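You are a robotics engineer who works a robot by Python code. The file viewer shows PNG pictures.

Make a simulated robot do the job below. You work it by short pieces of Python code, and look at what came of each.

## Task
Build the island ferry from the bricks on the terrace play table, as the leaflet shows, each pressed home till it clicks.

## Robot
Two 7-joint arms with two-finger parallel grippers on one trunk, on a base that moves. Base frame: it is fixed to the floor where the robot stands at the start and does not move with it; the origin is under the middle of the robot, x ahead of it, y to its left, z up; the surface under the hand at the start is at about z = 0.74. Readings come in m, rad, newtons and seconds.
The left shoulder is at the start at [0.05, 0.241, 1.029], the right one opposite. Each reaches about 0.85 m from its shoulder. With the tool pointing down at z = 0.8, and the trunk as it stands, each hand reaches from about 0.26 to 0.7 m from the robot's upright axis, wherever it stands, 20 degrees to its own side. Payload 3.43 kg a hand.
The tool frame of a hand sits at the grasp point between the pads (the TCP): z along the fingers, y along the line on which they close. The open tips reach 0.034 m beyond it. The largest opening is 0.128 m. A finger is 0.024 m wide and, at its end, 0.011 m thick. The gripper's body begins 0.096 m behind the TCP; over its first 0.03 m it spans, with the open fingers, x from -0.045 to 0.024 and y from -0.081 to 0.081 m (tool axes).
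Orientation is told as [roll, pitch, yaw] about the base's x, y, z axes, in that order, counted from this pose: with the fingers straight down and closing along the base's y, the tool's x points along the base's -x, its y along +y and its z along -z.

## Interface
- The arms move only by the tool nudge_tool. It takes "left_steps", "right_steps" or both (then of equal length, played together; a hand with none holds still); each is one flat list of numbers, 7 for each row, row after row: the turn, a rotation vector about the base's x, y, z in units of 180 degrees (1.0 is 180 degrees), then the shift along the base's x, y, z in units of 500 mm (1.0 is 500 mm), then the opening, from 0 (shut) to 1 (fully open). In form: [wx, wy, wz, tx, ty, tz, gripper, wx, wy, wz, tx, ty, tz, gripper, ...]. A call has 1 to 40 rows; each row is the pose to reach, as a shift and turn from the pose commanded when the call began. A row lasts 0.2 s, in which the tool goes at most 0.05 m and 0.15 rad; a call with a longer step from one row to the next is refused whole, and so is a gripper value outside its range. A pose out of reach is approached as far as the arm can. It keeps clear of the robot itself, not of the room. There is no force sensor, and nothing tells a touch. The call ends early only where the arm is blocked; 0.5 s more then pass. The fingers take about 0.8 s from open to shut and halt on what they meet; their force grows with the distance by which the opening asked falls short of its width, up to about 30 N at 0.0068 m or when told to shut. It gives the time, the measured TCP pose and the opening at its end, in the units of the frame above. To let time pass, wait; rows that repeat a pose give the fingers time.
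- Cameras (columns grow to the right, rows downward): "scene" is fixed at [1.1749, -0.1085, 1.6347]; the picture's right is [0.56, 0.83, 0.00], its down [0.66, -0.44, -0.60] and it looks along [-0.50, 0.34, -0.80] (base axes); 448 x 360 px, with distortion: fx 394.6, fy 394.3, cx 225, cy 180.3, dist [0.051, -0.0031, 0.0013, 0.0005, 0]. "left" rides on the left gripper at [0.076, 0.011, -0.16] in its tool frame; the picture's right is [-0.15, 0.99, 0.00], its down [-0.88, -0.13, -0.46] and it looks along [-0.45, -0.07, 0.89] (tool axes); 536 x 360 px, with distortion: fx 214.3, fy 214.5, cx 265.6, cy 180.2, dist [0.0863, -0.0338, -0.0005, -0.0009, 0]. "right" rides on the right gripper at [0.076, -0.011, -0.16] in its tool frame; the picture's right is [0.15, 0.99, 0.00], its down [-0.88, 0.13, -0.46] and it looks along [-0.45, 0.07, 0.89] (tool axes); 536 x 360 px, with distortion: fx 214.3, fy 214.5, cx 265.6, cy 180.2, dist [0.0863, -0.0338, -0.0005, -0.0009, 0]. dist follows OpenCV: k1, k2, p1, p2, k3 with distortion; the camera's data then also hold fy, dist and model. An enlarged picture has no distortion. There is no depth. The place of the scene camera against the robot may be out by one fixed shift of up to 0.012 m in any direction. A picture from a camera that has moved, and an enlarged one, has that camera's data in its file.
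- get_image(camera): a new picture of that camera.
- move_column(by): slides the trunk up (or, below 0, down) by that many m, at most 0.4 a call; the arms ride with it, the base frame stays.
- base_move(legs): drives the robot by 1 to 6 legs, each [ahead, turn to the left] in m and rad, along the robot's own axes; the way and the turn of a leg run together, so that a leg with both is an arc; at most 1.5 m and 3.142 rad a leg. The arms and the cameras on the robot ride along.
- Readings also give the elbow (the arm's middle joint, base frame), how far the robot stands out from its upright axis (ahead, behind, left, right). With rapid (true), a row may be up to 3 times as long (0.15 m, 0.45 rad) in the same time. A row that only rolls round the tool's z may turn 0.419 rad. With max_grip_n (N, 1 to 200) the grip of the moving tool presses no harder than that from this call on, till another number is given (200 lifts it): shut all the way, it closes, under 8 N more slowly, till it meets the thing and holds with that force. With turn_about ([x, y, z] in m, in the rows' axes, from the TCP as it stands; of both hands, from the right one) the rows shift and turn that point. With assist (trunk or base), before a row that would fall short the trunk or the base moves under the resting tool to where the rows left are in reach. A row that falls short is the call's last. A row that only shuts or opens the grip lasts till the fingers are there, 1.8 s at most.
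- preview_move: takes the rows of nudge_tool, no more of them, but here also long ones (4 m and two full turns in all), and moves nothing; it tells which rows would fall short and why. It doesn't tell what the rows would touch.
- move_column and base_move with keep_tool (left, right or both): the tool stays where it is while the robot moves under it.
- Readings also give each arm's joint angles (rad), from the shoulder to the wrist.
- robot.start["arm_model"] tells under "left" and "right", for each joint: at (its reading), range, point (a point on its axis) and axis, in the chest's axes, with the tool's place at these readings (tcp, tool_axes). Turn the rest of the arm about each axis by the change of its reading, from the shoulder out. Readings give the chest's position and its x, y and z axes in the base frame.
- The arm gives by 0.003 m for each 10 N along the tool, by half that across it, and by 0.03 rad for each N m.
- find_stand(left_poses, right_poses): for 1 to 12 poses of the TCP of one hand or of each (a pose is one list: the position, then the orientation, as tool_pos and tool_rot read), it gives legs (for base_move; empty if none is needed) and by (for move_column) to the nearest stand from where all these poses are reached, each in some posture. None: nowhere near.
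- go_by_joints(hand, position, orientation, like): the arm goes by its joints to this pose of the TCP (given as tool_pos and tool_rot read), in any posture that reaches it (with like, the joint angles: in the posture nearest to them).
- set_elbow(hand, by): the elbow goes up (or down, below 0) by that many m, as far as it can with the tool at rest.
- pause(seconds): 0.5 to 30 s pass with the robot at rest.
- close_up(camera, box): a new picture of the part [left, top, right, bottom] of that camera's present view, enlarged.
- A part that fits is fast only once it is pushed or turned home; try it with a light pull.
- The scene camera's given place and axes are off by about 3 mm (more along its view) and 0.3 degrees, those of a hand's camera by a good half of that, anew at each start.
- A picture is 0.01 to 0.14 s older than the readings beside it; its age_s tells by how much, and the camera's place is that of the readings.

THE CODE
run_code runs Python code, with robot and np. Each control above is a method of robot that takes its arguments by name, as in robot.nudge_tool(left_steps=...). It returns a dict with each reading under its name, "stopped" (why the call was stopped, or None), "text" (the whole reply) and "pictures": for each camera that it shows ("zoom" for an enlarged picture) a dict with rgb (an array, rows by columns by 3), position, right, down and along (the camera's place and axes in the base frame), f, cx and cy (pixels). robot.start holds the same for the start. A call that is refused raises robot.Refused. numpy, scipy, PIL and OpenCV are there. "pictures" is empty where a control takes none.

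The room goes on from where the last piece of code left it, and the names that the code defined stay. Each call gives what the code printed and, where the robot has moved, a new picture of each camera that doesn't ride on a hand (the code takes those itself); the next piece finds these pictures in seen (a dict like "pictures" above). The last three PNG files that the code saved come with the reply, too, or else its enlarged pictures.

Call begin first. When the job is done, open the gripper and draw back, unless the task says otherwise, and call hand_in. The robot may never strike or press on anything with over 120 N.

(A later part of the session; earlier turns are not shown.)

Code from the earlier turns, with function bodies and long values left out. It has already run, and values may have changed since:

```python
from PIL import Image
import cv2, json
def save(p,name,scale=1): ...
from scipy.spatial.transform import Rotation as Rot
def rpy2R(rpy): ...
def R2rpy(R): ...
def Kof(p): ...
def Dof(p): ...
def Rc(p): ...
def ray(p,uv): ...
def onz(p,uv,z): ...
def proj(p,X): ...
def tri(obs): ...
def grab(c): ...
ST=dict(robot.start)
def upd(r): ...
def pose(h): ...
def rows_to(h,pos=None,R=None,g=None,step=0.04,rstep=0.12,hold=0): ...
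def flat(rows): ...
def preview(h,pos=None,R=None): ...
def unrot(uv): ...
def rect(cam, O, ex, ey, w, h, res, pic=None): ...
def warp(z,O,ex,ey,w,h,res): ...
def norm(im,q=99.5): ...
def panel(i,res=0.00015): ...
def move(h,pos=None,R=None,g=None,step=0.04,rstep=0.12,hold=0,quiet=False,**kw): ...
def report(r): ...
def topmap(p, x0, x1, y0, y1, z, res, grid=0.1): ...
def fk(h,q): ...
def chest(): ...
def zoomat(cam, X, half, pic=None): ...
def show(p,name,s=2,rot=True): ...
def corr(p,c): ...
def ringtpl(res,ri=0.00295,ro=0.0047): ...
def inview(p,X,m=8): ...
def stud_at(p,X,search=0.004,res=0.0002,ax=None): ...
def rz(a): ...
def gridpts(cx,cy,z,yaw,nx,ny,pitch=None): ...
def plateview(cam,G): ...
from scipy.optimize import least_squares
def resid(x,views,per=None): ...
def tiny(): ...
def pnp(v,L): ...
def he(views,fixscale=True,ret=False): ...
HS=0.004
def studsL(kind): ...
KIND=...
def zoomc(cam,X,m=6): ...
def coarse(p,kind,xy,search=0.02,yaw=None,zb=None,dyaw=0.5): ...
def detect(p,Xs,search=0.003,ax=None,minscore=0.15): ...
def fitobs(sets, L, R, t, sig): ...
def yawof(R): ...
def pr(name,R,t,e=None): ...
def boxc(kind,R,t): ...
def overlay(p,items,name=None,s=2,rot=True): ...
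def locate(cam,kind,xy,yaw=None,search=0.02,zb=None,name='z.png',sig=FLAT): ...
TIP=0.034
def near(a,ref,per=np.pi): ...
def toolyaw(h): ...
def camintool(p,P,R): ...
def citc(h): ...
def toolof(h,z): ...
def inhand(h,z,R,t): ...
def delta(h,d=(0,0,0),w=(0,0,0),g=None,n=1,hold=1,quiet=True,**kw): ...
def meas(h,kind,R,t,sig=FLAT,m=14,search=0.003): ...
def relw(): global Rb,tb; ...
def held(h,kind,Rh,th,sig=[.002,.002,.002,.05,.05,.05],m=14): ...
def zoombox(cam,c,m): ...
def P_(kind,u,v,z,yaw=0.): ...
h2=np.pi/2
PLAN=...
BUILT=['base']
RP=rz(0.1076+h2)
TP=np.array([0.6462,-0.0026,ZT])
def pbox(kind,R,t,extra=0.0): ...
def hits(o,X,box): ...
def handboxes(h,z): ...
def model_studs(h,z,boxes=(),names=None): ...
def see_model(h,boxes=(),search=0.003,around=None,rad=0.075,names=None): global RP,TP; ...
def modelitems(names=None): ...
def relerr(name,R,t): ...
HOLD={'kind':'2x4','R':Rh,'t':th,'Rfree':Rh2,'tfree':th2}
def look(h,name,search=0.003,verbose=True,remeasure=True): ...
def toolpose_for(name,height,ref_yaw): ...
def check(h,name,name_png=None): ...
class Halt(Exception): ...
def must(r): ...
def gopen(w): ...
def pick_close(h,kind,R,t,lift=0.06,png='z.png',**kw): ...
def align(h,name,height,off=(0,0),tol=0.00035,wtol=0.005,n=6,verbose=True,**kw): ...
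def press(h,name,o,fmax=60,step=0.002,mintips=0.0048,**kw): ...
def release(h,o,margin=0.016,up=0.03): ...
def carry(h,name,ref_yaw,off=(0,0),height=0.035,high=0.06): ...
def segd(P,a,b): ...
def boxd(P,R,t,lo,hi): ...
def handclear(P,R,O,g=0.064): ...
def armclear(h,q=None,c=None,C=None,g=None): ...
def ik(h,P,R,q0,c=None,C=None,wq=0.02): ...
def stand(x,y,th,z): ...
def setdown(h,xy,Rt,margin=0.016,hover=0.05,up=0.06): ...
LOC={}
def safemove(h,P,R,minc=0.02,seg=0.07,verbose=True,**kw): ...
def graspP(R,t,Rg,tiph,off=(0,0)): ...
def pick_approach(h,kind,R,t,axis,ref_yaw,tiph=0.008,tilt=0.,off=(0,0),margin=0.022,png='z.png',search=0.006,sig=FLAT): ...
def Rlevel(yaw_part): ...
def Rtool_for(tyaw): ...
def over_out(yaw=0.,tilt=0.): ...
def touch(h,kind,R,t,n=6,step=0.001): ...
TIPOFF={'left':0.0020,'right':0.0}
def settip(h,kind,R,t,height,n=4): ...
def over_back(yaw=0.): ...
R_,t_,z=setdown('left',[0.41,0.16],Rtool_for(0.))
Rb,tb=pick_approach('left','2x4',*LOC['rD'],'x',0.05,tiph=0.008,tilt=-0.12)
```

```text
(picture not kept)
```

```python
tiny()
safemove('left',[0.52,0.27,1.09],Rtool_for(-0.5))
r=upd(robot.base_move(legs=[[-0.16,0],[0,-1.0],[0.31,0],[0,1.51]]));report(r);print(r['robot x, y, heading'],r['left_tool_pos'],r['right_tool_pos'],r['stopped'],r['left_finger_gap'])
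```

```text
left [0.5209, 0.2692, 1.0914] [-0.005, -0.119, -0.507] q [1.744, 0.353, -1.391, 1.834, -1.468, 1.744, -1.641] elbow [0.6091, 0.5584, 1.2655] clear [0.151 0.161 0.089 0.374 0.384 0.44 ]
[0.0291, 0.2048, -0.008] [0.4353, 0.2398, 1.0903] [0.2701, -0.2071, 1.0301] None 0.0627
at 338 s; pictures: scene, t.png
```

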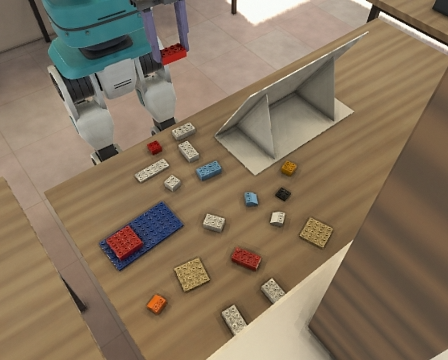

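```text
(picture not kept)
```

```python
tiny()
safemove('left',[0.42,0.10,0.90],Rtool_for(0.))
R_,t_,z=setdown('left',[0.412,0.075],Rtool_for(0.0));LOC['rD']=(R_,t_);print(armclear('left'))
show(z,'z1.png',1)
safemove('left',[0.40,0.25,1.0],rpy2R([0,0,-0.1]))
safemove('left',[0.33,0.52,1.08],rpy2R([0,-0.15,0.0]))
safemove('right',[0.36,-0.15,0.97],rpy2R([0,0,-0.5]))
r=upd(robot.move_column(by=1.13-ST['chest position'][2]));report(r)
r=upd(robot.base_move(legs=[[0,0.5],[0.11,0]]));report(r);print(r['robot x, y, heading'],r['left_tool_pos'],r['right_tool_pos'],r['stopped'],r['chest position'])
```

```text
left [0.4201, 0.1014, 0.9008] [0.002, -0.123, 0.0] q [1.45, -0.089, -1.689, 1.508, -1.81, 1.464, -1.508] elbow [0.3865, 0.4, 1.1699] clear [0.224 0.232 0.174 0.57  0.58  0.556]
set down 2x4 t [412.13  75.54 738.14] rpy [ 0.     -0.      1.5706] n 8 med 0.018 max 0.04
[0.221 0.227 0.213 0.584 0.594 0.584]
left [0.3989, 0.2498, 0.999] [-0.001, -0.003, -0.104] q [1.613, 0.407, -1.531, 1.951, -1.517, 1.607, -1.689] elbow [0.3736, 0.5518, 1.2204] clear [0.22  0.227 0.154 0.568 0.578 0.563]
left [0.3307, 0.5188, 1.0782] [-0.002, -0.147, -0.001] q [1.716, 1.478, -1.26, 2.436, -1.332, 1.768, -2.154] elbow [0.1306, 0.7557, 1.2213] clear [0.28  0.29  0.175 0.609 0.613 0.578]
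right [0.359, -0.1491, 0.9685] [0.002, 0.004, -0.503] q [1.585, 1.459, -1.604, 2.222, -1.576, 1.555, -1.883] elbow [0.1291, -0.3418, 1.2102] clear [0.626 0.542 0.464 0.877 0.647 0.6  ]
[0.1235, 0.2555, 0.488] [0.2419, 0.6779, 0.9977] [0.5867, 0.1052, 0.8883] None [0.1244, 0.2583, 1.1319]
at 360 s; pictures: scene, t.png, z1.png
```

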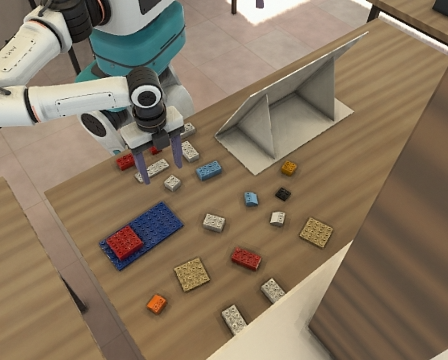

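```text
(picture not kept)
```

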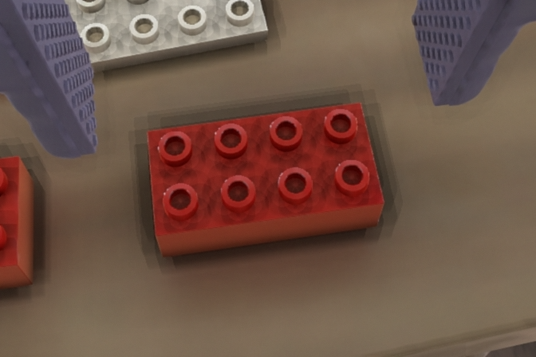

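```python
tiny()
safemove('right',[0.80,0.16,0.86],rpy2R([0,0,-1.02]))
Rb,tb=pick_approach('right','2x4',*LOC['rC'],'x',-1.02,tiph=0.008)
```

```text
right [0.7989, 0.162, 0.8581] [-0.003, 0.002, -1.017] q [1.527, 0.904, -1.609, 1.199, -1.566, 1.496, -1.339] elbow [0.5744, -0.0346, 1.1186] clear [0.33  0.199 0.132 0.403 0.175 0.128]
right [0.8522, 0.174, 0.8279] [0.005, -0.002, -1.017] q [1.466, 0.684, -1.602, 0.763, -1.557, 1.442, -1.553] elbow [0.5884, 0.0313, 1.1015] clear [0.27  0.221 0.184 0.383 0.122 0.076]
before closing t [-0.19 -0.32 42.05] rpy [-3.1394 -0.0037  1.5699] n 8 med 0.029 max 0.05
part [852.4 173.4 737.1] clear [0.253 0.209 0.185 0.383 0.123 0.076] q [1.381, 0.641, -1.602, 0.686, -1.557, 1.358, -1.58]
at 369 s; pictures: scene, t.png, z.png
```

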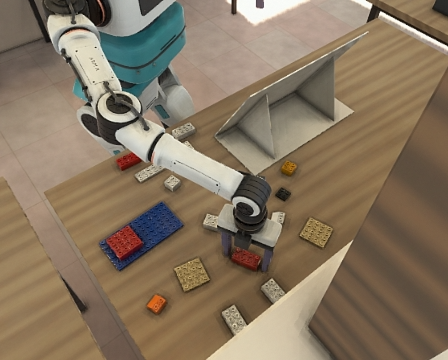

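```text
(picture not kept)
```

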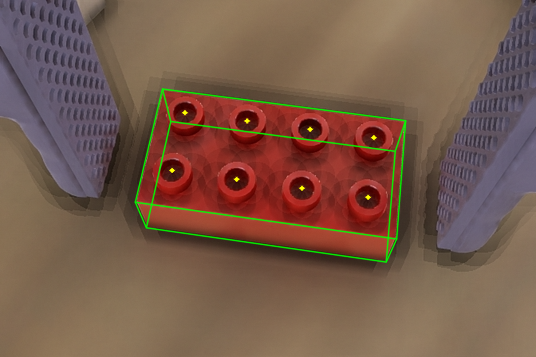

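```python
tiny()
pick_close('right','2x4',Rb,tb,png=None)
o=carry('right','r3',-1.46,off=(0.002,0),height=0.028)
o=align('right','r3',0.008,off=(0.002,0),tol=0.0008,n=2)
o=align('right','r3',0.007,off=(0.0003,0),tol=0.0005)
print(ST['right_joint angles'])
z=zoomc('right',boxc('2x4',o['R'],o['t']),35);overlay(z,modelitems(),'z.png',1.0);
```

```text
gap 0.0625
closed t [-0.38 -0.07 42.26] rpy [-3.1396 -0.0038  1.5743] n 8 med 0.043 max 0.07
change on lifting: mm [-0.16 -0.01  0.14] mrad [ 0.5 -4.5  0.5] gap 0.0625
r3 d(mm) [ 4.03  1.07 57.32] w(mrad) [ 3.5  0.5 -2.6] tips 65.57 | model n 32/32 med 0.05 | held n 8 med 0.04 inhand [-0.33 -0.06 42.25]
aligned 2 r3 d [ 1.56  0.   28.26] w [-1.4  6.7 -1.9] inhand [-0.36 -0.06 42.3 ]
aligned 2 r3 d [ 1.99 -0.34  7.89] w [ 1.5 -5.8 -2.3] inhand [-0.3  -0.07 42.18]
aligned 1 r3 d [ 0.31 -0.32  6.9 ] w [ 1.1 -5.5 -1.1] inhand [-0.28 -0.07 42.14]
[1.304, 1.597, -1.649, 1.916, -1.684, 1.239, -0.852]
at 377 s; pictures: scene, t.png, z.png
```

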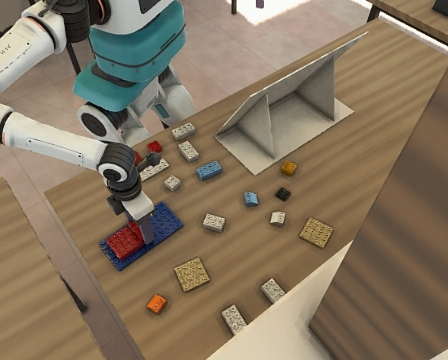

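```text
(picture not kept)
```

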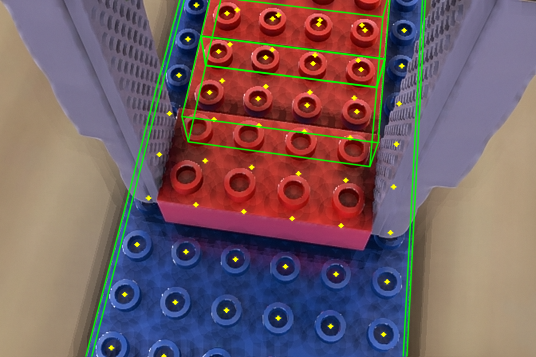

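```python
tiny()
o=press('right','r3',o)
if o['home']:
    release('right',o);check('right','r3','z.png');BUILT.append('r3')
    delta('right',[0,0,0.04])
    preview('right',graspP(*LOC['wD'],rpy2R([0,-0.38,-0.05]),0.005),rpy2R([0,-0.38,-0.05]))
    preview('right',graspP(*LOC['wC'],rpy2R([0,-0.4,0.05]),0.005),rpy2R([0,-0.4,0.05]))
```

```text
r3 d(mm) [ 0.14 -0.16  4.67] w(mrad) [ 0.4 -4.9 -1.8] tips 12.85 | model n 32/32 med 0.04 | held n 8 med 0.04 inhand [-0.3  -0.07 42.19]
3N:3.33(-0.2,-0.1) 9N:3.06(-0.2,-0.1) 15N:2.98(-0.2,-0.1) 22N:2.90(-0.2,-0.1) 28N:2.74(-0.2,-0.1) 34N:2.50(-0.2,-0.1) 31N:-0.18(-0.2,-0.1)
end w [-0.4 -2.1 -0.5] tips 7.97 inhand [-0.3  -0.07 42.15]
check r3 d [-0.17 -0.16  0.03] w [-2.5  3.8  0.1] model n 39 med 0.06; part n 8 med 0.01 plate [644.1  -1.9 737.6] 1.6802
every row is in reach
every row is in reach
at 384 s; pictures: scene, t.png, z.png
```

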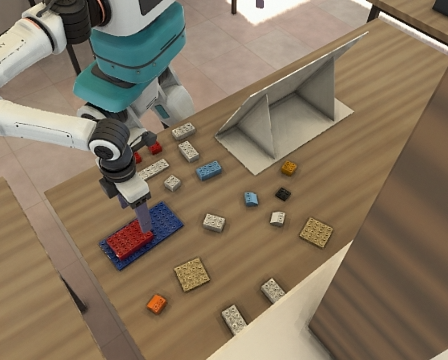

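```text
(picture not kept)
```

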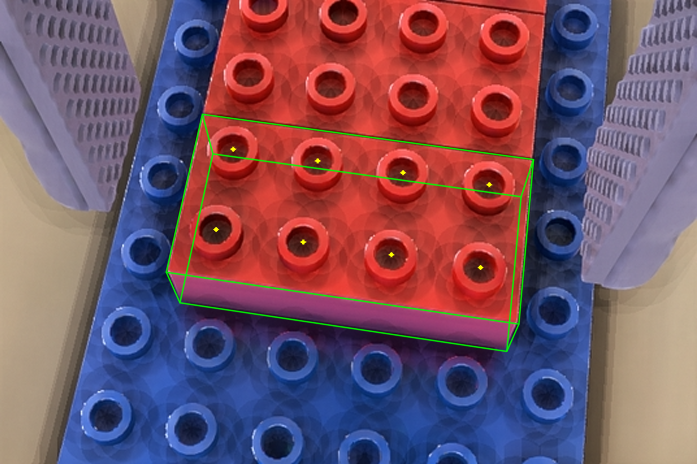

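```python
tiny()
r=upd(robot.base_move(legs=[[-0.13,0]],keep_tool='right'));report(r);print(r['robot x, y, heading'],r['right_tool_pos'],r['stopped'])
safemove('right',[0.43,0.07,0.86],rpy2R([0,0,0]))
Rb,tb=pick_approach('right','2x4',*LOC['rD'],'x',0,tiph=0.008,png=None)
pick_close('right','2x4',Rb,tb,png=None)
o=carry('right','r4',-1.46,off=(0.002,0),height=0.028)
o=align('right','r4',0.008,off=(0.002,0),tol=0.0008,n=2)
o=align('right','r4',0.007,off=(0.0003,0),tol=0.0005)
z=zoomc('right',boxc('2x4',o['R'],o['t']),35);overlay(z,modelitems(['base']),'z.png',1.0);
```

```text
[0.0121, 0.1985, 0.489] [0.6452, -0.0025, 0.8564] None
right [0.4313, 0.0703, 0.8623] [0.003, -0.001, 0.002] q [1.388, 1.401, -1.527, 2.353, -1.689, 1.494, -1.698] elbow [0.3747, -0.2249, 1.1252] clear [0.5   0.283 0.21  0.597 0.394 0.346]
right [0.4103, 0.0753, 0.8249] [-0.007, 0.004, 0.0] q [1.405, 1.365, -1.686, 2.388, -1.796, 1.414, -1.607] elbow [0.3811, -0.2146, 1.1163] clear [0.501 0.287 0.203 0.607 0.568 0.563]
before closing t [ 0.06  0.16 42.24] rpy [-3.139  -0.002   1.5716] n 8 med 0.038 max 0.05
part [411.   75.3 738. ] clear [0.499 0.275 0.194 0.602 0.568 0.563] q [1.295, 1.337, -1.745, 2.335, -1.934, 1.3, -1.597]
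gap 0.0624
closed t [-0.1  -0.08 42.12] rpy [-3.1394 -0.0019  1.5717] n 8 med 0.059 max 0.09
change on lifting: mm [-0.13 -0.01  0.08] mrad [ 0.6 -4.8  0.3] gap 0.0624
r4 d(mm) [ 4.66  0.81 57.15] w(mrad) [-2.   1.4  0.9] tips 65.32 | model n 30/30 med 0.03 | held n 8 med 0.04 inhand [-0.08 -0.04 42.17]
aligned 1 r4 d [ 1.09 -0.79 27.77] w [-0.5  0.7  2.5] inhand [-0.07 -0.05 42.16]
aligned 1 r4 d [1.29 0.22 7.45] w [-1.8  1.2  2.1] inhand [-0.1  -0.04 42.22]
aligned 2 r4 d [0.1  0.07 7.39] w [-1.9  0.6  2.3] inhand [-0.11 -0.04 42.24]
at 405 s; pictures: scene, t.png, z.png
```

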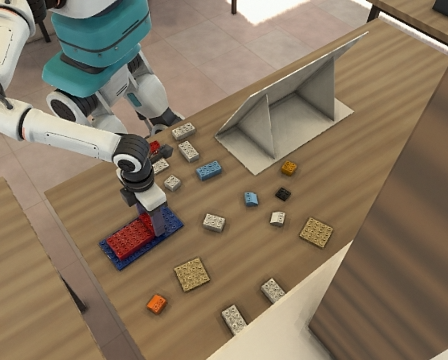

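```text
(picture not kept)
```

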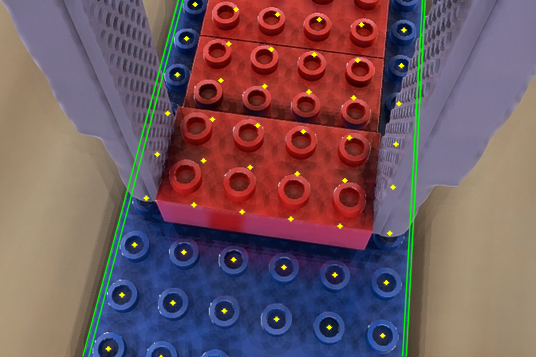

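```python
tiny()
o=press('right','r4',o)
assert o['home']
release('right',o);check('right','r4');BUILT.append('r4')
delta('right',[0,0,0.04])
safemove('right',[0.43,0.15,0.86],rpy2R([0,0,0]))
Rb,tb=pick_approach('right','2x2',*LOC['r22'],'y',0,tiph=0.008,png=None)
pick_close('right','2x2',Rb,tb,png=None);HOLD['sz']=0.0003
o=carry('right','r5',-1.46,off=(0.002,0),height=0.028)
o=align('right','r5',0.008,off=(0.002,0),tol=0.0008,n=2)
o=align('right','r5',0.007,off=(0.0003,0),tol=0.0005)
z=zoomc('right',boxc('2x2',o['R'],o['t']),35);overlay(z,modelitems(['base','r4']),'z.png',1.0);
```

```text
r4 d(mm) [-0.11  0.19  4.19] w(mrad) [-0.4  1.9  2. ] tips 12.39 | model n 30/30 med 0.05 | held n 8 med 0.04 inhand [-0.09 -0.04 42.2 ]
2N:3.10(-0.2,-0.1) 8N:2.92(-0.2,-0.1) 14N:2.90(-0.2,-0.1) 21N:2.75(-0.2,-0.1) 27N:2.62(-0.2,-0.1) 33N:2.47(-0.2,-0.1) 31N:-0.21(-0.2,-0.1)
end w [-2.1  1.4 -0.9] tips 7.98 inhand [-0.09 -0.07 42.19]
check r4 d [-0.24 -0.01 -0.07] w [ 0.8  5.7 -1.2] model n 37 med 0.05; part n 8 med 0.01 plate [644.8  -2.3 738.3] 1.682
right [0.4281, 0.1502, 0.8605] [-0.001, 0.002, -0.001] q [1.363, 1.086, -1.511, 2.244, -1.721, 1.534, -1.492] elbow [0.4355, -0.1505, 1.1095] clear [0.469 0.229 0.143 0.551 0.394 0.347]
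right [0.41, 0.1611, 0.8281] [-0.004, 0.002, -0.008] q [1.306, 1.03, -1.583, 2.258, -1.827, 1.477, -1.401] elbow [0.4385, -0.1347, 1.0977] clear [0.457 0.228 0.138 0.544 0.554 0.56 ]
before closing t [ 0.76  0.21 42.2 ] rpy [-3.1404  0.0024  3.1407] n 4 med 0.039 max 0.05
part [408.1 160.3 738.3] clear [0.452 0.211 0.122 0.546 0.556 0.56 ] q [1.208, 1.009, -1.637, 2.203, -1.95, 1.391, -1.408]
gap 0.0306
closed t [ 0.28 -0.16 42.65] rpy [ 3.1342 -0.0026  3.1404] n 4 med 0.108 max 0.12
change on lifting: mm [ 0.11 -0.17  2.52] mrad [4.3 0.9 5.5] gap 0.0306
r5 d(mm) [ 3.4   0.19 59.14] w(mrad) [ -0.7  -2.5 -13.9] tips 68.29 | model n 17/17 med 0.02 | held n 4 med 0.13 inhand [ 1.31 -0.33 43.15]
aligned 1 r5 d [ 1.57 -0.51 28.1 ] w [-0.3 -0.3 -4.7] inhand [ 1.31 -0.32 43.14]
aligned 1 r5 d [1.81 0.13 7.3 ] w [ 1.8 -0.6  4. ] inhand [ 1.31 -0.34 43.13]
aligned 4 r5 d [0.58 0.06 7.34] w [ 0.9 -1.6  2.5] inhand [ 1.31 -0.34 43.14]
at 432 s; pictures: scene, t.png, z.png
```

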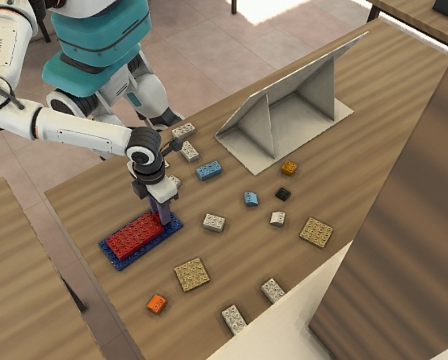

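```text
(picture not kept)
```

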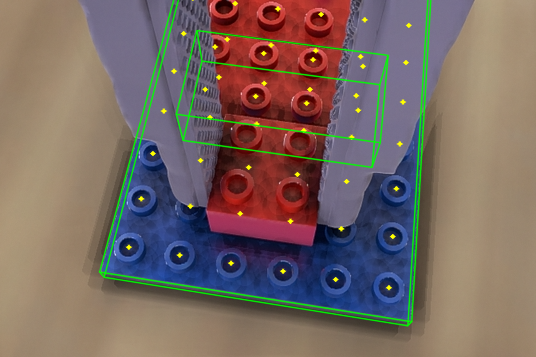

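```python
Rh_,th_,e,z,R_,t_=held('right','2x2',HOLD['R'],HOLD['t'],sig=[.005,.005,.005,.1,.1,.1],m=8);pr('free',Rh_,th_,e)
overlay(z,[('2x2',R_,t_)],'z.png',2);show(z,'z1.png',2)
```

```text
free t [-0.75 -0.18 46.32] rpy [ 3.1335  0.0251 -3.1345] n 4 med 0.030 max 0.04
at 432 s; pictures: z.png, z1.png
```

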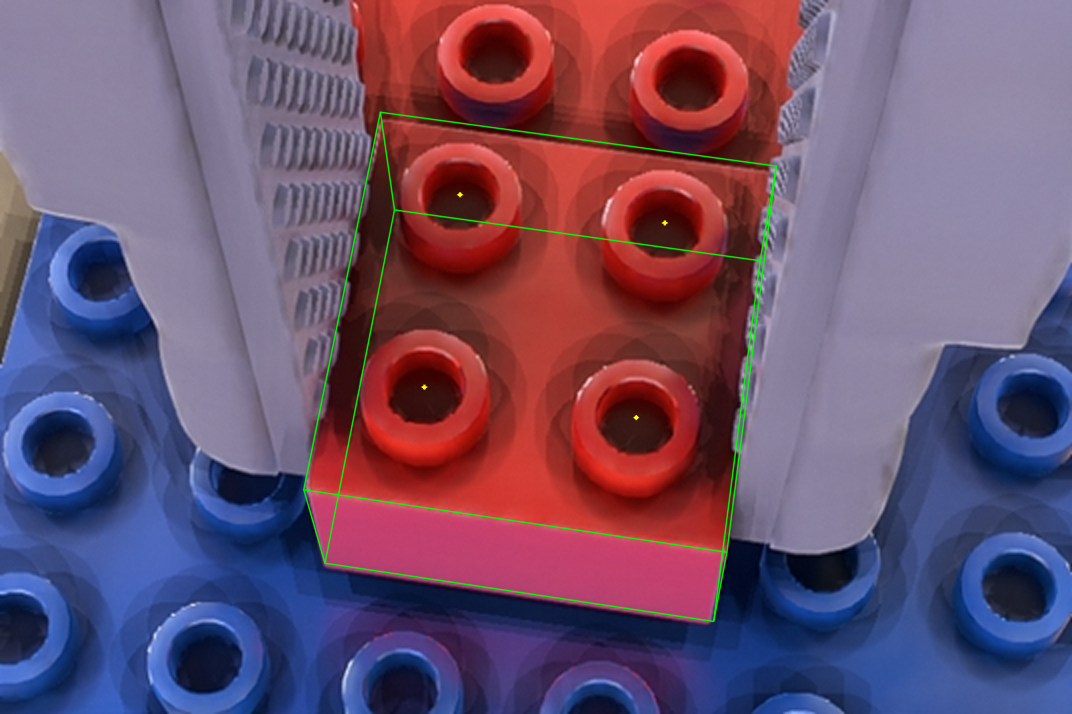

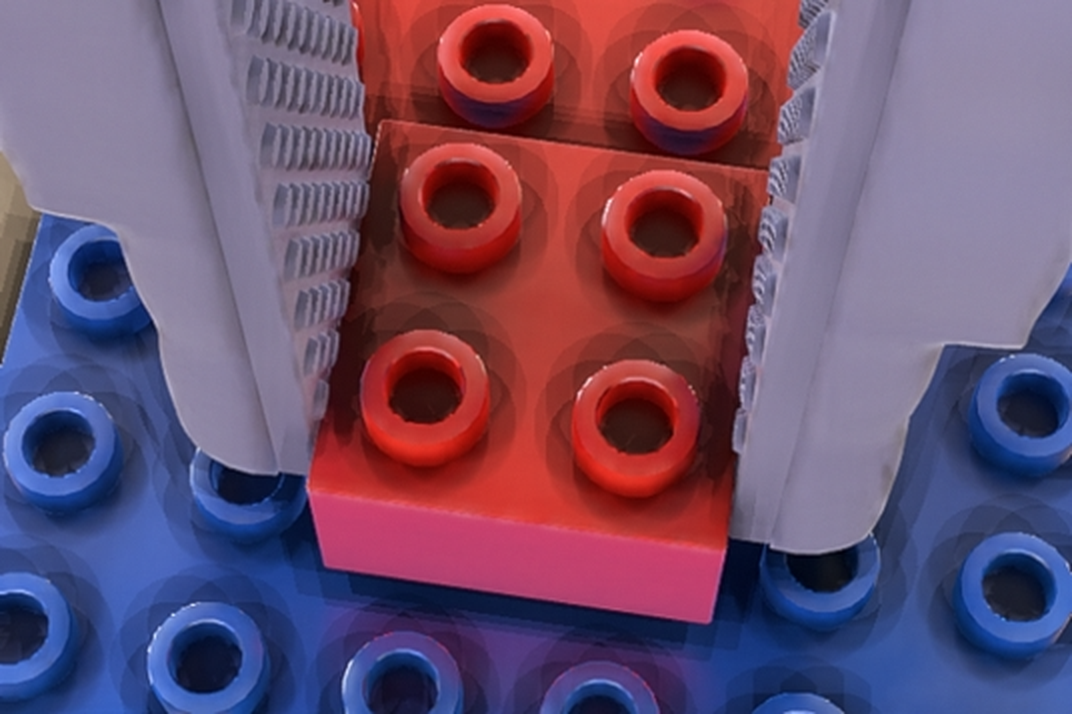

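```python
tiny()
HOLD['sz']=0.003
o=look('right','r5');print(TP)
delta('right',RP@np.array([0.002,0,0.002]));o=look('right','r5');print(TP)
DIM=dict(cl=0.0001,hs=HS,ri=0.00295,ro=0.0047,lip=0.0064,flat=0.0)
def edges_of(kind,dim):
    nx,ny,h=KIND[kind];a=nx*.008-dim['cl'];b=ny*.008-dim['cl'];E=[]
    def line(p,q,tag):
        p=np.array(p,float);q=np.array(q,float);Ln=np.linalg.norm(q-p);n=max(2,int(Ln/0.001))
        for s in (np.arange(n)+0.5)/n:
            if min(s,1-s)*Ln>0.001: E.append((p+(q-p)*s,(q-p)/Ln,tag))
    if kind!='slope':
        C=[(-a,-b),(a,-b),(a,b),(-a,b)]
        for i in range(4):
            p,q=C[i],C[(i+1)%4]
            line(p+(h,),q+(h,),0);line(p+(0,),q+(0,),1);line(p+(0,),p+(h,),2)
    else:
        pf=[(-a,0),(-a,h),(dim['flat'],h),(a,dim['lip']),(a,0)]
        for i in range(5):
            p,q=pf[i],pf[(i+1)%5]
            line((p[0],-b,p[1]),(p[0],b,p[1]),1 if p[1]==0 else 0)
            for s in(-b,b): line((p[0],s,p[1]),(q[0],s,q[1]),1 if p[1]==0 and q[1]==0 else 0)
    for S in studsL(kind):
        for r_,tag,n in((dim['ri'],3,20),(dim['ro'],4,28)):
            for th in np.arange(n)*2*np.pi/n:
                E.append((np.array([S[0]+r_*np.cos(th),S[1]+r_*np.sin(th),h+dim['hs']]),np.array([-np.sin(th),np.cos(th),0]),tag))
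    return np.array([e[0] for e in E]),np.array([e[1] for e in E]),np.array([e[2] for e in E])
def selfvis(kind,Xl,ol,tag):
    nx,ny,h=KIND[kind];vis=np.ones(len(Xl),bool)
    for s in np.r_[0.0006,np.arange(0.001,0.03,0.0007)]:
        d=ol-Xl;d/=np.linalg.norm(d,axis=1)[:,None];Y=Xl+d*s
        top=np.full(len(Y),h) if kind!='slope' else np.minimum(h,h-(Y[:,0]-DIM['flat'])*(h-DIM['lip'])/(0.0159-DIM['flat']))
        vis&=~((np.abs(Y[:,0])<nx*.008-0.00015)&(np.abs(Y[:,1])<ny*.008-0.00015)&(Y[:,2]<top-0.00005)&(Y[:,2]>0.00005))
        for S in studsL(kind): vis&=~((np.hypot(Y[:,0]-S[0],Y[:,1]-S[1])<0.0053)&(Y[:,2]<h+DIM['hs']+0.0003)&(Y[:,2]>h)&(tag<3))
    return vis
def edge_obs(z,kind,R,t,boxes=(),rng=0.0008,dim=None):
    Xl,Tl,tag=edges_of(kind,dim or DIM);o=np.array(z['position'])
    vis=selfvis(kind,Xl,(o-t)@R,tag);X=Xl@R.T+t
    for b in boxes: vis&=~hits(o,X,b)
    vis&=inview(z,X,10);idx=np.where(vis)[0];X=X[idx]
    u=proj(z,X);u2=proj(z,X+Tl[idx]@R.T*0.0002);tn=u2-u;tn/=np.linalg.norm(tn,axis=1)[:,None];nn=np.c_[-tn[:,1],tn[:,0]]
    px=z['f']/np.linalg.norm(X-o,axis=1).mean();m=rng*px;s=np.arange(-m-1.5,m+1.51,0.25)
    im=np.log(cv2.GaussianBlur(np.array(z['rgb']).astype(np.float32),(0,0),0.7)+15)
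    pr_=0
    for a in(-1.5,0,1.5):
        c=u+tn*a;pr_=pr_+cv2.remap(im,(c[:,0:1]+nn[:,0:1]*s).astype(np.float32),(c[:,1:2]+nn[:,1:2]*s).astype(np.float32),cv2.INTER_CUBIC)/3
    g=np.linalg.norm(pr_[:,4:]-pr_[:,:-4],axis=2);s2=s[2:-2]
    k=(g*np.exp(-0.5*(s2/(m*1.2))**2)).argmax(1);gm=g[np.arange(len(k)),k]
    ok=(k>1)&(k<len(s2)-2)&(gm>0.035)
    return dict(idx=idx[ok],uv=(u+nn*s2[k][:,None])[ok],n=nn[ok],g=gm[ok],tag=tag[idx][ok],px=px,z=z)
def edge_res(ob,Xl,R,t): return ((proj(ob['z'],Xl[ob['idx']]@R.T+t)-ob['uv'])*ob['n']).sum(1)/ob['px']
def edgefit(z,kind,R,t,sig,boxes=(),rngs=(0.0008,0.0005,0.0004)):
    sig=np.array(sig,float);Xl=edges_of(kind,DIM)[0];c=np.array([0,0,KIND[kind][2]]);tc=R@c+t
    def mk(d):
        R2=Rot.from_rotvec(d[3:]).as_matrix()@R;return R2,tc+d[:3]-R2@c
    d=np.zeros(6)
    for rng in rngs:
        ob=edge_obs(z,kind,*mk(d),boxes,rng)
        def f(d):
            e=edge_res(ob,Xl,*mk(d))/0.0001
            return np.r_[np.sign(e)*np.sqrt(np.log1p(e**2))*0.6,d/sig]
        d=least_squares(f,d,x_scale=1e-3).x
    R2,t2=mk(d);e=edge_res(ob,Xl,R2,t2)
    return R2,t2,np.abs(e)*1000,ob
def drawobs(ob,name,s=2):
    im=cv2.resize(np.array(ob['z']['rgb']),None,fx=s,fy=s,interpolation=cv2.INTER_CUBIC)
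    for u,tg in zip((ob['uv']+0.5)*s-0.5,ob['tag']): cv2.circle(im,tuple((u*16).astype(int)),20,[(0,255,0),(0,255,255),(0,255,255),(255,255,0),(255,255,255)][tg],-1,cv2.LINE_AA,4)
    Image.fromarray(im[::-1,::-1]).save(name)
Rh_,th_,e,z,R_,t_=held('right','2x2',HOLD['R'],HOLD['t'],sig=[.005,.005,.005,.003,.003,.1],m=8);pr('studs',Rh_,th_,e)
R2,t2,e,ob=edgefit(z,'2x2',R_,t_,[.005,.005,.005,.03,.03,.1],handboxes('right',z));pr('edges',*inhand('right',z,R2,t2),e)
Xl=edges_of('2x2',DIM)[0];er=edge_res(ob,Xl,R2,t2)*1000
print([(tg,int((ob['tag']==tg).sum()),round(float(np.median(er[ob['tag']==tg])),3)) for tg in range(5) if (ob['tag']==tg).any()])
drawobs(ob,'z.png',1.7)
```

```text
r5 d(mm) [-0.29 -0.1   5.33] w(mrad) [ 0.8 -1.8  4.2] tips 16.45 | model n 15/15 med 0.02 | held n 4 med 0.08 inhand [ 0.46 -0.2  45.12]
[ 0.6453 -0.0026  0.7383]
r5 d(mm) [ 1.99 -0.82  7.4 ] w(mrad) [-0.4 -0.3  4.3] tips 18.62 | model n 14/14 med 0.03 | held n 4 med 0.08 inhand [ 0.41 -0.19 45.21]
[ 0.6463 -0.0036  0.7385]
studs t [ 0.27 -0.22 45.37] rpy [ 3.1341 -0.0012 -3.1352] n 4 med 0.067 max 0.08
edges t [-0.1  -0.13 46.32] rpy [ 3.1358 -0.0015 -3.1365] n 317 med 0.050 max 0.45
[(0, 62, 0.015), (1, 29, 0.008), (2, 34, -0.006), (3, 80, 0.048), (4, 112, 0.011)]
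at 432 s; pictures: scene, t.png, z.png
```

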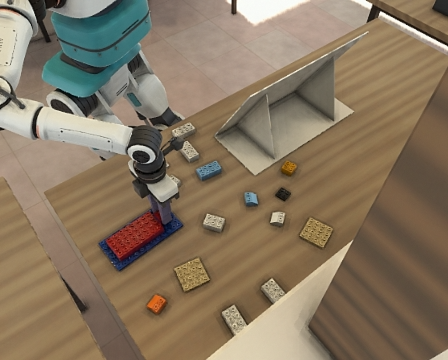

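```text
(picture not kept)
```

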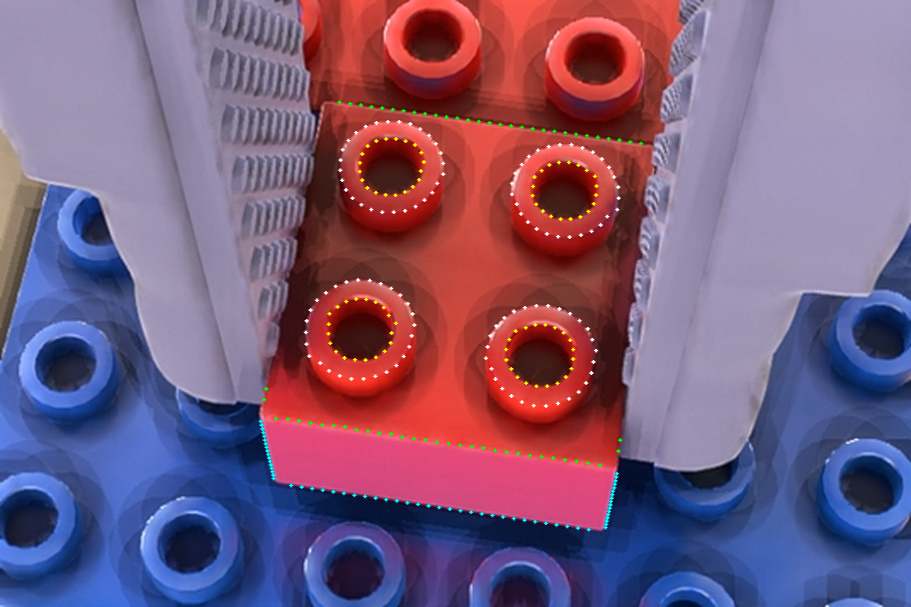

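```python
tiny()
HOLD['t']=np.array([0.00027,-0.00022,0.0454]);HOLD['sz']=0.001
def press(h,name,o,fmax=60,step=0.002,mintips=0.0048,**kw):
    d0=o['d'][2];cmd=0;log=[];tz0=o['th'][2]
    first=max(0,d0-0.005)
    if first>0.0005: must(delta(h,[0,0,-first]));cmd+=first;o=look(h,name,**kw)
    while True:
        r=delta(h,[0,0,-step]);cmd+=step
        o=look(h,name,verbose=False,**kw);over=cmd-(d0-o['d'][2])-(tz0-o['th'][2]);F=over/0.0003
        log.append(f"{F:.0f}N:{o['d'][2]*1000:.2f}({o['d'][0]*1000:.1f},{o['d'][1]*1000:.1f})")
        home=o['d'][2]<0.0012
        if home or r['stopped'] or F>fmax or (mintips is not None and o['tips']<mintips) or np.abs(o['w'][:2]).max()>0.04: break
    print(' '.join(log));print('end w',np.round(o['w']*1000,1),'tips',round(o['tips']*1000,2),'inhand',np.round(o['th']*1000,2))
    o['over']=over;o['home']=home
    return o
o=align('right','r5',0.007,off=(0.0004,0),tol=0.0005)
o=press('right','r5',o,fmax=45,step=0.0015)
if o['home']:
    release('right',o);check('right','r5','z.png');BUILT.append('r5')
```

```text
aligned 3 r5 d [-0.17  0.03  6.98] w [-0.7 -0.7  4.3] inhand [ 0.26 -0.18 45.53]
r5 d(mm) [-0.31  0.03  4.65] w(mrad) [ 1.9 -1.9  3.5] tips 16.27 | model n 14/14 med 0.03 | held n 4 med 0.08 inhand [ 0.22 -0.17 45.62]
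1N:3.73(-0.3,0.1) 4N:3.19(-0.2,0.1) 7N:2.64(-0.3,0.1) 12N:2.51(-0.3,0.1) 16N:2.29(-0.2,0.1) 15N:0.44(-0.2,0.1)
end w [ 0.7 -0.7  1.7] tips 12.02 inhand [ 0.24 -0.19 45.58]
check r5 d [-0.32 -0.06  0.4 ] w [-0.4  0.8  3.1] model n 22 med 0.04; part n 4 med 0.02 plate [645.5  -3.8 738.2] 1.6818
at 440 s; pictures: scene, t.png, z.png
```

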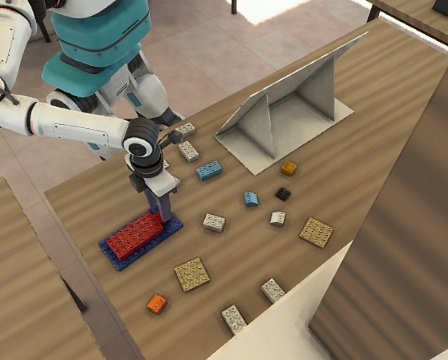

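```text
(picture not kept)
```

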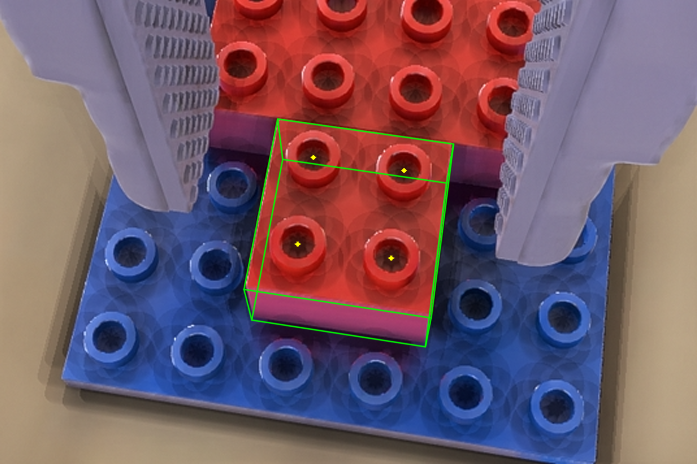

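```python
tiny()
def oblique(h,name,yaw,pitch=-0.7,back=0.05,names=None,png='z.png',m=22,go=True):
    T=PLAN[name];k=T['kind'];c=RP@T['t']+TP+[0,0,KIND[k][2]]
    if go:
        Rg=rpy2R([0,pitch,yaw]);top=max(PLAN[n]['t'][2]+KIND[PLAN[n]['kind']][2] for n in BUILT)+TP[2]+HS
        d=Rg@np.array([-0.076,0,0.194]);d/=np.linalg.norm(d);tip=c-d*back
        tip[2]=max(tip[2],top+0.022)
        safemove(h,tip-Rg[:,2]*TIP,Rg,g=1.0,verbose=False)
    out={}
    z,e,n=see_model(h,[],0.004,T['t'],rad=0.09,names=[b for b in BUILT if b!=name])
    for nm in (names or [name]):
        T=PLAN[nm];k=T['kind'];R,t=RP@T['R'],RP@T['t']+TP
        z=zoomc(h,boxc(k,R,t),m)
        L=model_studs(h,z,names=[nm])
        if len(L)<2: print(nm,'hidden');continue
        obs=detect(z,L@RP.T+TP,0.004)
        if len(obs)<2: print(nm,'not found');continue
        R2,t2,e2=fitobs([(z,obs)],L,RP,TP,[.00005,.00005,.01,1e-5,1e-5,1e-5]);out[nm]=(t2-TP)[2]
        print(f'{nm}: height error {out[nm]*1000:.2f} mm (n {len(e2)}, med {np.median(e2):.2f}, max {e2.max():.2f}; model n {len(e)} med {np.median(e):.2f})')
    if png: show(z,png,1.5)
    return out
delta('right',[0,0,0.02])
oblique('right','r5',-1.46,names=['r4','r5'])
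```

```text
clearance [0.298 0.017 0.012 0.499 0.353 0.312] [0.6311 0.1252 0.8158]
Traceback (most recent call last):
  File "code66", line 24, in <module>
    oblique('right','r5',-1.46,names=['r4','r5'])
    ~~~~~~~^^^^^^^^^^^^^^^^^^^^^^^^^^^^^^^^^^^^^^
  File "code66", line 9, in oblique
    safemove(h,tip-Rg[:,2]*TIP,Rg,g=1.0,verbose=False)
    ~~~~~~~~^^^^^^^^^^^^^^^^^^^^^^^^^^^^^^^^^^^^^^^^^^
  File "code44", line 11, in safemove
    if cl.min()<minc: print('clearance',cl,Pi);raise Halt('clearance')
                                               ^^^^^^^^^^^^^^^^^^^^^^^
Halt: clearance
at 442 s; pictures: scene, t.png
```

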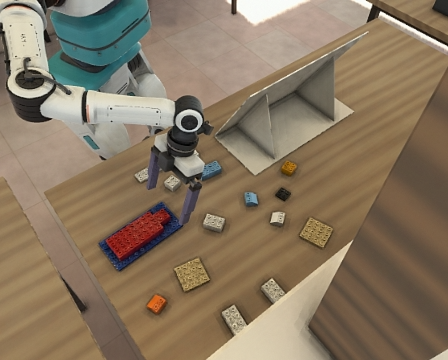

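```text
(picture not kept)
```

```python
tiny()
safemove('right',[0.62,0.07,0.85],rpy2R([0,-0.2,-0.8]),verbose=False)
oblique('right','r5',0.11,names=['r3','r4','r5'])
```

```text
r3: height error -0.07 mm (n 6, med 0.03, max 0.06; model n 27 med 0.04)
r4: height error 0.03 mm (n 8, med 0.04, max 0.07; model n 27 med 0.04)
r5: height error 0.88 mm (n 4, med 0.04, max 0.07; model n 27 med 0.04)
at 447 s; pictures: scene, t.png, z.png
```

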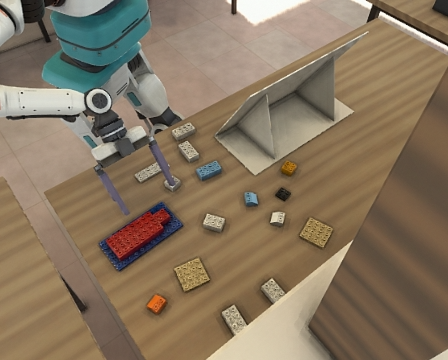

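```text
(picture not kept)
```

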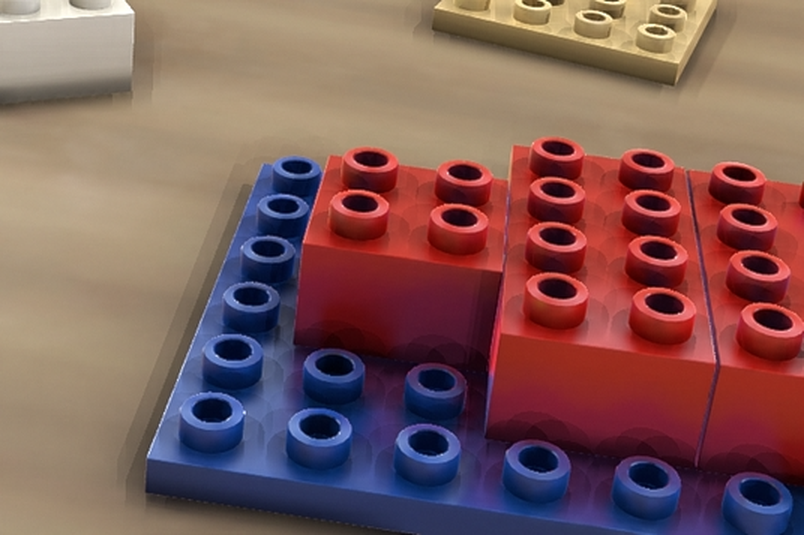

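```python
tiny()
def tipinfo(h,target,boxes=(),names=None):
    z,e,n=see_model(h,boxes,0.004,target,rad=0.09,names=names);P,Rt=toolof(h,z)
    return RP.T@(P+Rt[:,2]*TIP-TP)-target,Rt,len(e)
def toppress(h,name,yaw,F=35,off=(0,0),step=0.002,start=0.008,zoff=0.):
    T=PLAN[name];k=T['kind'];target=T['t']+np.r_[off,KIND[k][2]+HS+zoff]
    names=[b for b in BUILT if b!=name];bx=lambda:[pbox(k,RP@T['R'],RP@T['t']+TP,HS+0.004)]
    Rg=rpy2R([0,0,near(yawof(RP),yaw,h2)])
    safemove(h,RP@target+TP+[0,0,TIP+0.04],Rg,verbose=False)
    delta(h,g=0.0,hold=0)
    for hh in [0.015,start,start]:
        d,Rt,n=tipinfo(h,target,bx(),names);w=Rot.from_matrix(Rg@Rt.T).as_rotvec();w[np.abs(w)<0.003]=0
        must(delta(h,RP@(np.array([0,0,hh])-d),w,n=3))
    d0,Rt,n=tipinfo(h,target,bx(),names);cmd=0;log=[];print('start',np.round(d0*1000,2),n)
    while True:
        r=delta(h,[0,0,-step]);cmd+=step
        d,Rt,n=tipinfo(h,target,bx(),names);over=cmd-(d0[2]-d[2]);log.append(f'{over/0.0003:.0f}N:{d[2]*1000:.2f}')
        if over/0.0003>F or r['stopped'] or d[2]<-0.004: break
    print(' '.join(log),'xy',np.round(d[:2]*1000,1))
    must(delta(h,[0,0,over+0.002],n=2));must(delta(h,[0,0,0.03],n=2))
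safemove('right',[0.60,0.07,0.86],rpy2R([0,-0.2,0.11]),verbose=False)
toppress('right','r5',0.11,F=35)
oblique('right','r5',0.11,names=['r4','r5'])
```

```text
start [ 0.09 -0.19  8.8 ] 28
0N:6.89 0N:4.80 -0N:2.73 5N:2.40 12N:2.31 16N:1.47 22N:1.46 29N:1.42 35N:1.41 xy [-0.4 -0.1]
r4: height error 0.07 mm (n 8, med 0.04, max 0.07; model n 28 med 0.04)
r5: height error 0.06 mm (n 4, med 0.04, max 0.05; model n 28 med 0.04)
at 463 s; pictures: scene, t.png, z.png
```

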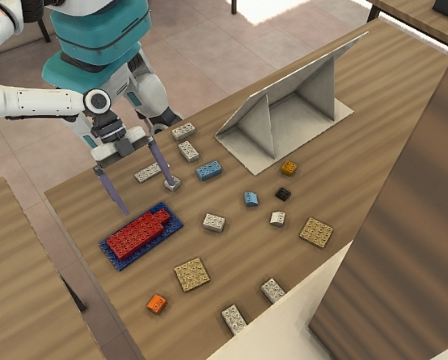

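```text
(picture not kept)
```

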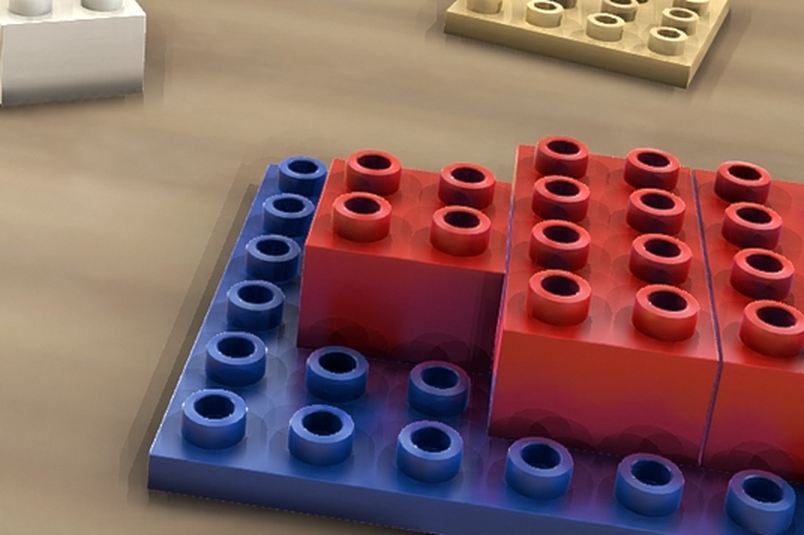

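```python
tiny()
TIPOFF['right']=0.0012
def press(h,name,o,fmax=60,step=0.002,mintips=0.0063,extra=10,**kw):
    d0=o['d'][2];cmd=0;log=[];tz0=o['th'][2];Fpk=0;prev=d0;home=False
    first=max(0,d0-0.005)
    if first>0.0005: must(delta(h,[0,0,-first]));cmd+=first;o=look(h,name,**kw)
    while True:
        r=delta(h,[0,0,-step]);cmd+=step
        o=look(h,name,verbose=False,**kw);over=cmd-(d0-o['d'][2])-(tz0-o['th'][2]);F=over/0.0003
        log.append(f"{F:.0f}N:{o['d'][2]*1000:.2f}({o['d'][0]*1000:.1f},{o['d'][1]*1000:.1f})")
        if o['d'][2]>0.0012: Fpk=max(Fpk,F)
        home=o['d'][2]<0.0012 and abs(prev-o['d'][2])<0.00025 and F>Fpk+extra*0.5
        prev=o['d'][2]
        if home or r['stopped'] or F>fmax or (mintips is not None and o['tips']<mintips) or np.abs(o['w'][:2]).max()>0.04: break
    print(' '.join(log));print('home' if home else 'NOT HOME','end w',np.round(o['w']*1000,1),'tips',round(o['tips']*1000,2),'inhand',np.round(o['th']*1000,2))
    o['over']=over;o['home']=home
    return o
def pick_close(h,kind,R,t,lift=0.06,png='z.png',**kw):
    r=delta(h,g=0.0,hold=0,**kw);upd(robot.pause(seconds=0.5))
    R,t,e,z=meas(h,kind,R,t,search=0.004);Rh,th=inhand(h,z,R,t);pr(f'closed gap {ST[h+"_finger_gap"]}',Rh,th,e)
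    Rf0,tf0,_,_,_,_=held(h,kind,Rh,th)
    must(delta(h,[0,0,0.008],n=2));must(delta(h,[0,0,lift-0.008],n=4))
    Rf,tf,e,z,R_,t_=held(h,kind,Rh,th,m=20)
    print('change on lifting: mm',np.round((tf-tf0)*1000,2),'mrad',np.round(Rot.from_matrix(Rf@Rf0.T).as_rotvec()*1000,1),'gap',ST[h+'_finger_gap'])
    Rh2,th2,e,_,_,_=held(h,kind,Rh,th,sig=[.005,.005,.005,.001,.001,.05]);pr('lifted',Rh2,th2,e)
    HOLD.clear();HOLD.update(kind=kind,R=Rh2,t=th2)
    if png: overlay(z,[(kind,R_,t_)],png,1.0)
    return R,t
safemove('right',[0.50,0.14,0.88],rpy2R([0,0,0]),verbose=False)
Rb,tb=pick_approach('right','2x4',*LOC['wA'],'x',0,tiph=0.009,png=None)
pick_close('right','2x4',Rb,tb,png=None)
safemove('right',[0.48,0.16,0.88],Rtool_for(0),verbose=False)
o=carry('right','w1',0.11,height=0.02,high=0.05)
o=align('right','w1',0.007,tol=0.0004)
z=zoomc('right',boxc('2x4',o['R'],o['t']),35);overlay(z,modelitems(['r1','r2','r3','r4']),'z.png',1.0);
```

```text
right [0.3997, 0.2665, 0.8271] [0.003, 0.003, -0.005] q [1.421, 0.658, -1.658, 2.04, -1.758, 1.461, -1.25] elbow [0.4739, -0.0246, 1.0966] clear [0.347 0.181 0.074 0.501 0.508 0.502]
before closing t [-0.02  0.02 43.04] rpy [3.1407 0.0067 1.5713] n 8 med 0.032 max 0.06
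part [399.7 265.6 738.5] clear [0.338 0.16  0.056 0.504 0.514 0.563] q [1.339, 0.634, -1.714, 1.984, -1.855, 1.4, -1.258]
closed gap 0.0624 t [ 0.06  0.05 43.01] rpy [3.1409 0.0067 1.5737] n 8 med 0.055 max 0.12
change on lifting: mm [-0.05 -0.1   0.13] mrad [3.5 0.9 2.6] gap 0.0624
lifted t [-0.02  0.05 43.11] rpy [3.1405 0.0067 1.5744] n 8 med 0.077 max 0.12
w1 d(mm) [-0.77 -0.04 49.12] w(mrad) [0.5 4.  1.9] tips 58.24 | model n 29/29 med 0.06 | held n 8 med 0.08 inhand [-0.04  0.03 43.12]
aligned 1 w1 d [ 0.16 -0.01 20.01] w [0.1 4.9 0.7] inhand [-0.03  0.02 43.12]
aligned 2 w1 d [0.28 0.17 7.31] w [-1.1  6.6  1.4] inhand [-0.01  0.04 43.1 ]
at 482 s; pictures: scene, t.png, z.png
```

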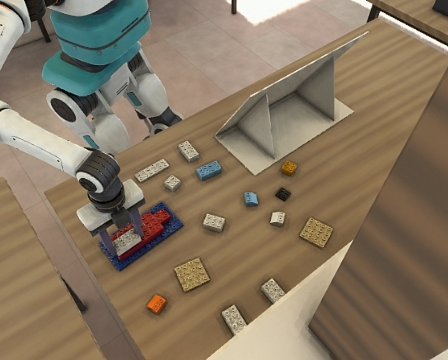

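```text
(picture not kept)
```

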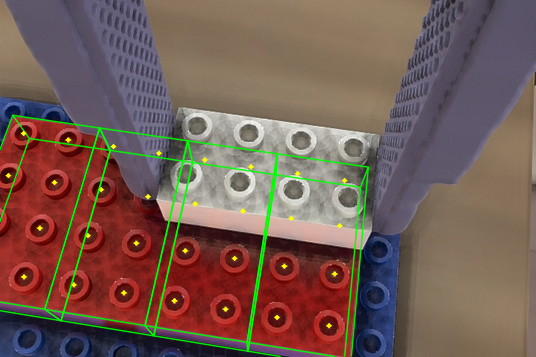

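```python
tiny()
o=press('right','w1',o)
assert o['home']
release('right',o);check('right','w1');BUILT.append('w1')
delta('right',[0,0,0.03])
safemove('right',[0.50,0.18,0.88],rpy2R([0,0,-1.4]),verbose=False)
Rb,tb=pick_approach('right','2x4',*LOC['wB'],'x',-1.5,tiph=0.009,png=None,margin=0.016)
pick_close('right','2x4',Rb,tb,png=None)
safemove('right',[0.52,0.12,0.89],Rtool_for(-0.7),verbose=False)
o=carry('right','w2',0.11,off=(0,0.002),height=0.028,high=0.055)
o=align('right','w2',0.008,off=(0,0.002),tol=0.0008,n=2)
o=align('right','w2',0.007,off=(0,0.0003),tol=0.0005)
z=zoomc('right',boxc('2x4',o['R'],o['t']),35);overlay(z,modelitems(['w1']),'z.png',1.0);
```

```text
w1 d(mm) [0.07 0.09 5.07] w(mrad) [1.  4.4 0.5] tips 14.21 | model n 23/23 med 0.07 | held n 8 med 0.08 inhand [-0.04  0.03 43.14]
1N:3.19(0.1,-0.5) 6N:2.74(0.0,-0.4) 12N:2.64(0.0,-0.4) 18N:2.51(0.0,-0.4) 24N:2.36(0.0,-0.4) 31N:2.24(0.0,-0.4) 28N:-0.53(0.0,-0.4) 35N:-0.51(0.0,-0.4) 41N:-0.60(0.0,-0.4)
home end w [-2.5  4.4 -1.5] tips 8.51 inhand [-0.03  0.02 43.11]
check w1 d [-0.07 -0.26 -0.18] w [-7.5  4.9 -2.7] model n 25 med 0.08; part n 8 med 0.02 plate [644.8  -2.5 737.4] 1.6888
right [0.4798, 0.2339, 0.8276] [-0.002, 0.005, -1.567] q [1.436, 0.787, -1.653, 1.88, -1.716, 1.428, 0.023] elbow [0.4678, -0.0644, 1.106] clear [0.386 0.135 0.071 0.51  0.483 0.446]
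before closing t [ 0.32 -0.26 42.63] rpy [-3.1369  0.0061  1.5643] n 8 med 0.019 max 0.06
part [479.1 235.5 737.8] clear [0.374 0.114 0.056 0.51  0.489 0.453] q [1.353, 0.754, -1.689, 1.824, -1.789, 1.358, 0.028]
closed gap 0.0625 t [-0.19  0.07 42.8 ] rpy [-3.1372  0.0055  1.57  ] n 8 med 0.065 max 0.12
change on lifting: mm [ 0.   -0.03 -0.02] mrad [ 1.  -0.3  1. ] gap 0.0625
lifted t [-0.16  0.06 42.74] rpy [-3.1375  0.0054  1.5695] n 8 med 0.055 max 0.08
w2 d(mm) [ 1.3   2.2  51.75] w(mrad) [-8.1 -4.9 -2.8] tips 60.71 | model n 16/16 med 0.05 | held n 8 med 0.07 inhand [-0.35  0.03 42.96]
aligned 2 w2 d [-0.1   2.07 28.22] w [ 3.5 -3.4 -3.5] inhand [-0.36  0.04 43.  ]
NOT aligned 2 w2 d [-0.38  1.22  8.87] w [-2.9  2.6  5.1] inhand [-0.35  0.04 42.98]
aligned 2 w2 d [-0.01 -0.15  6.66] w [-3.5  2.9 -4.1] inhand [-0.38  0.04 43.04]
at 515 s; pictures: scene, t.png, z.png
```

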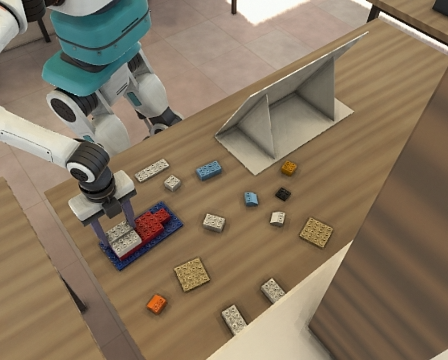

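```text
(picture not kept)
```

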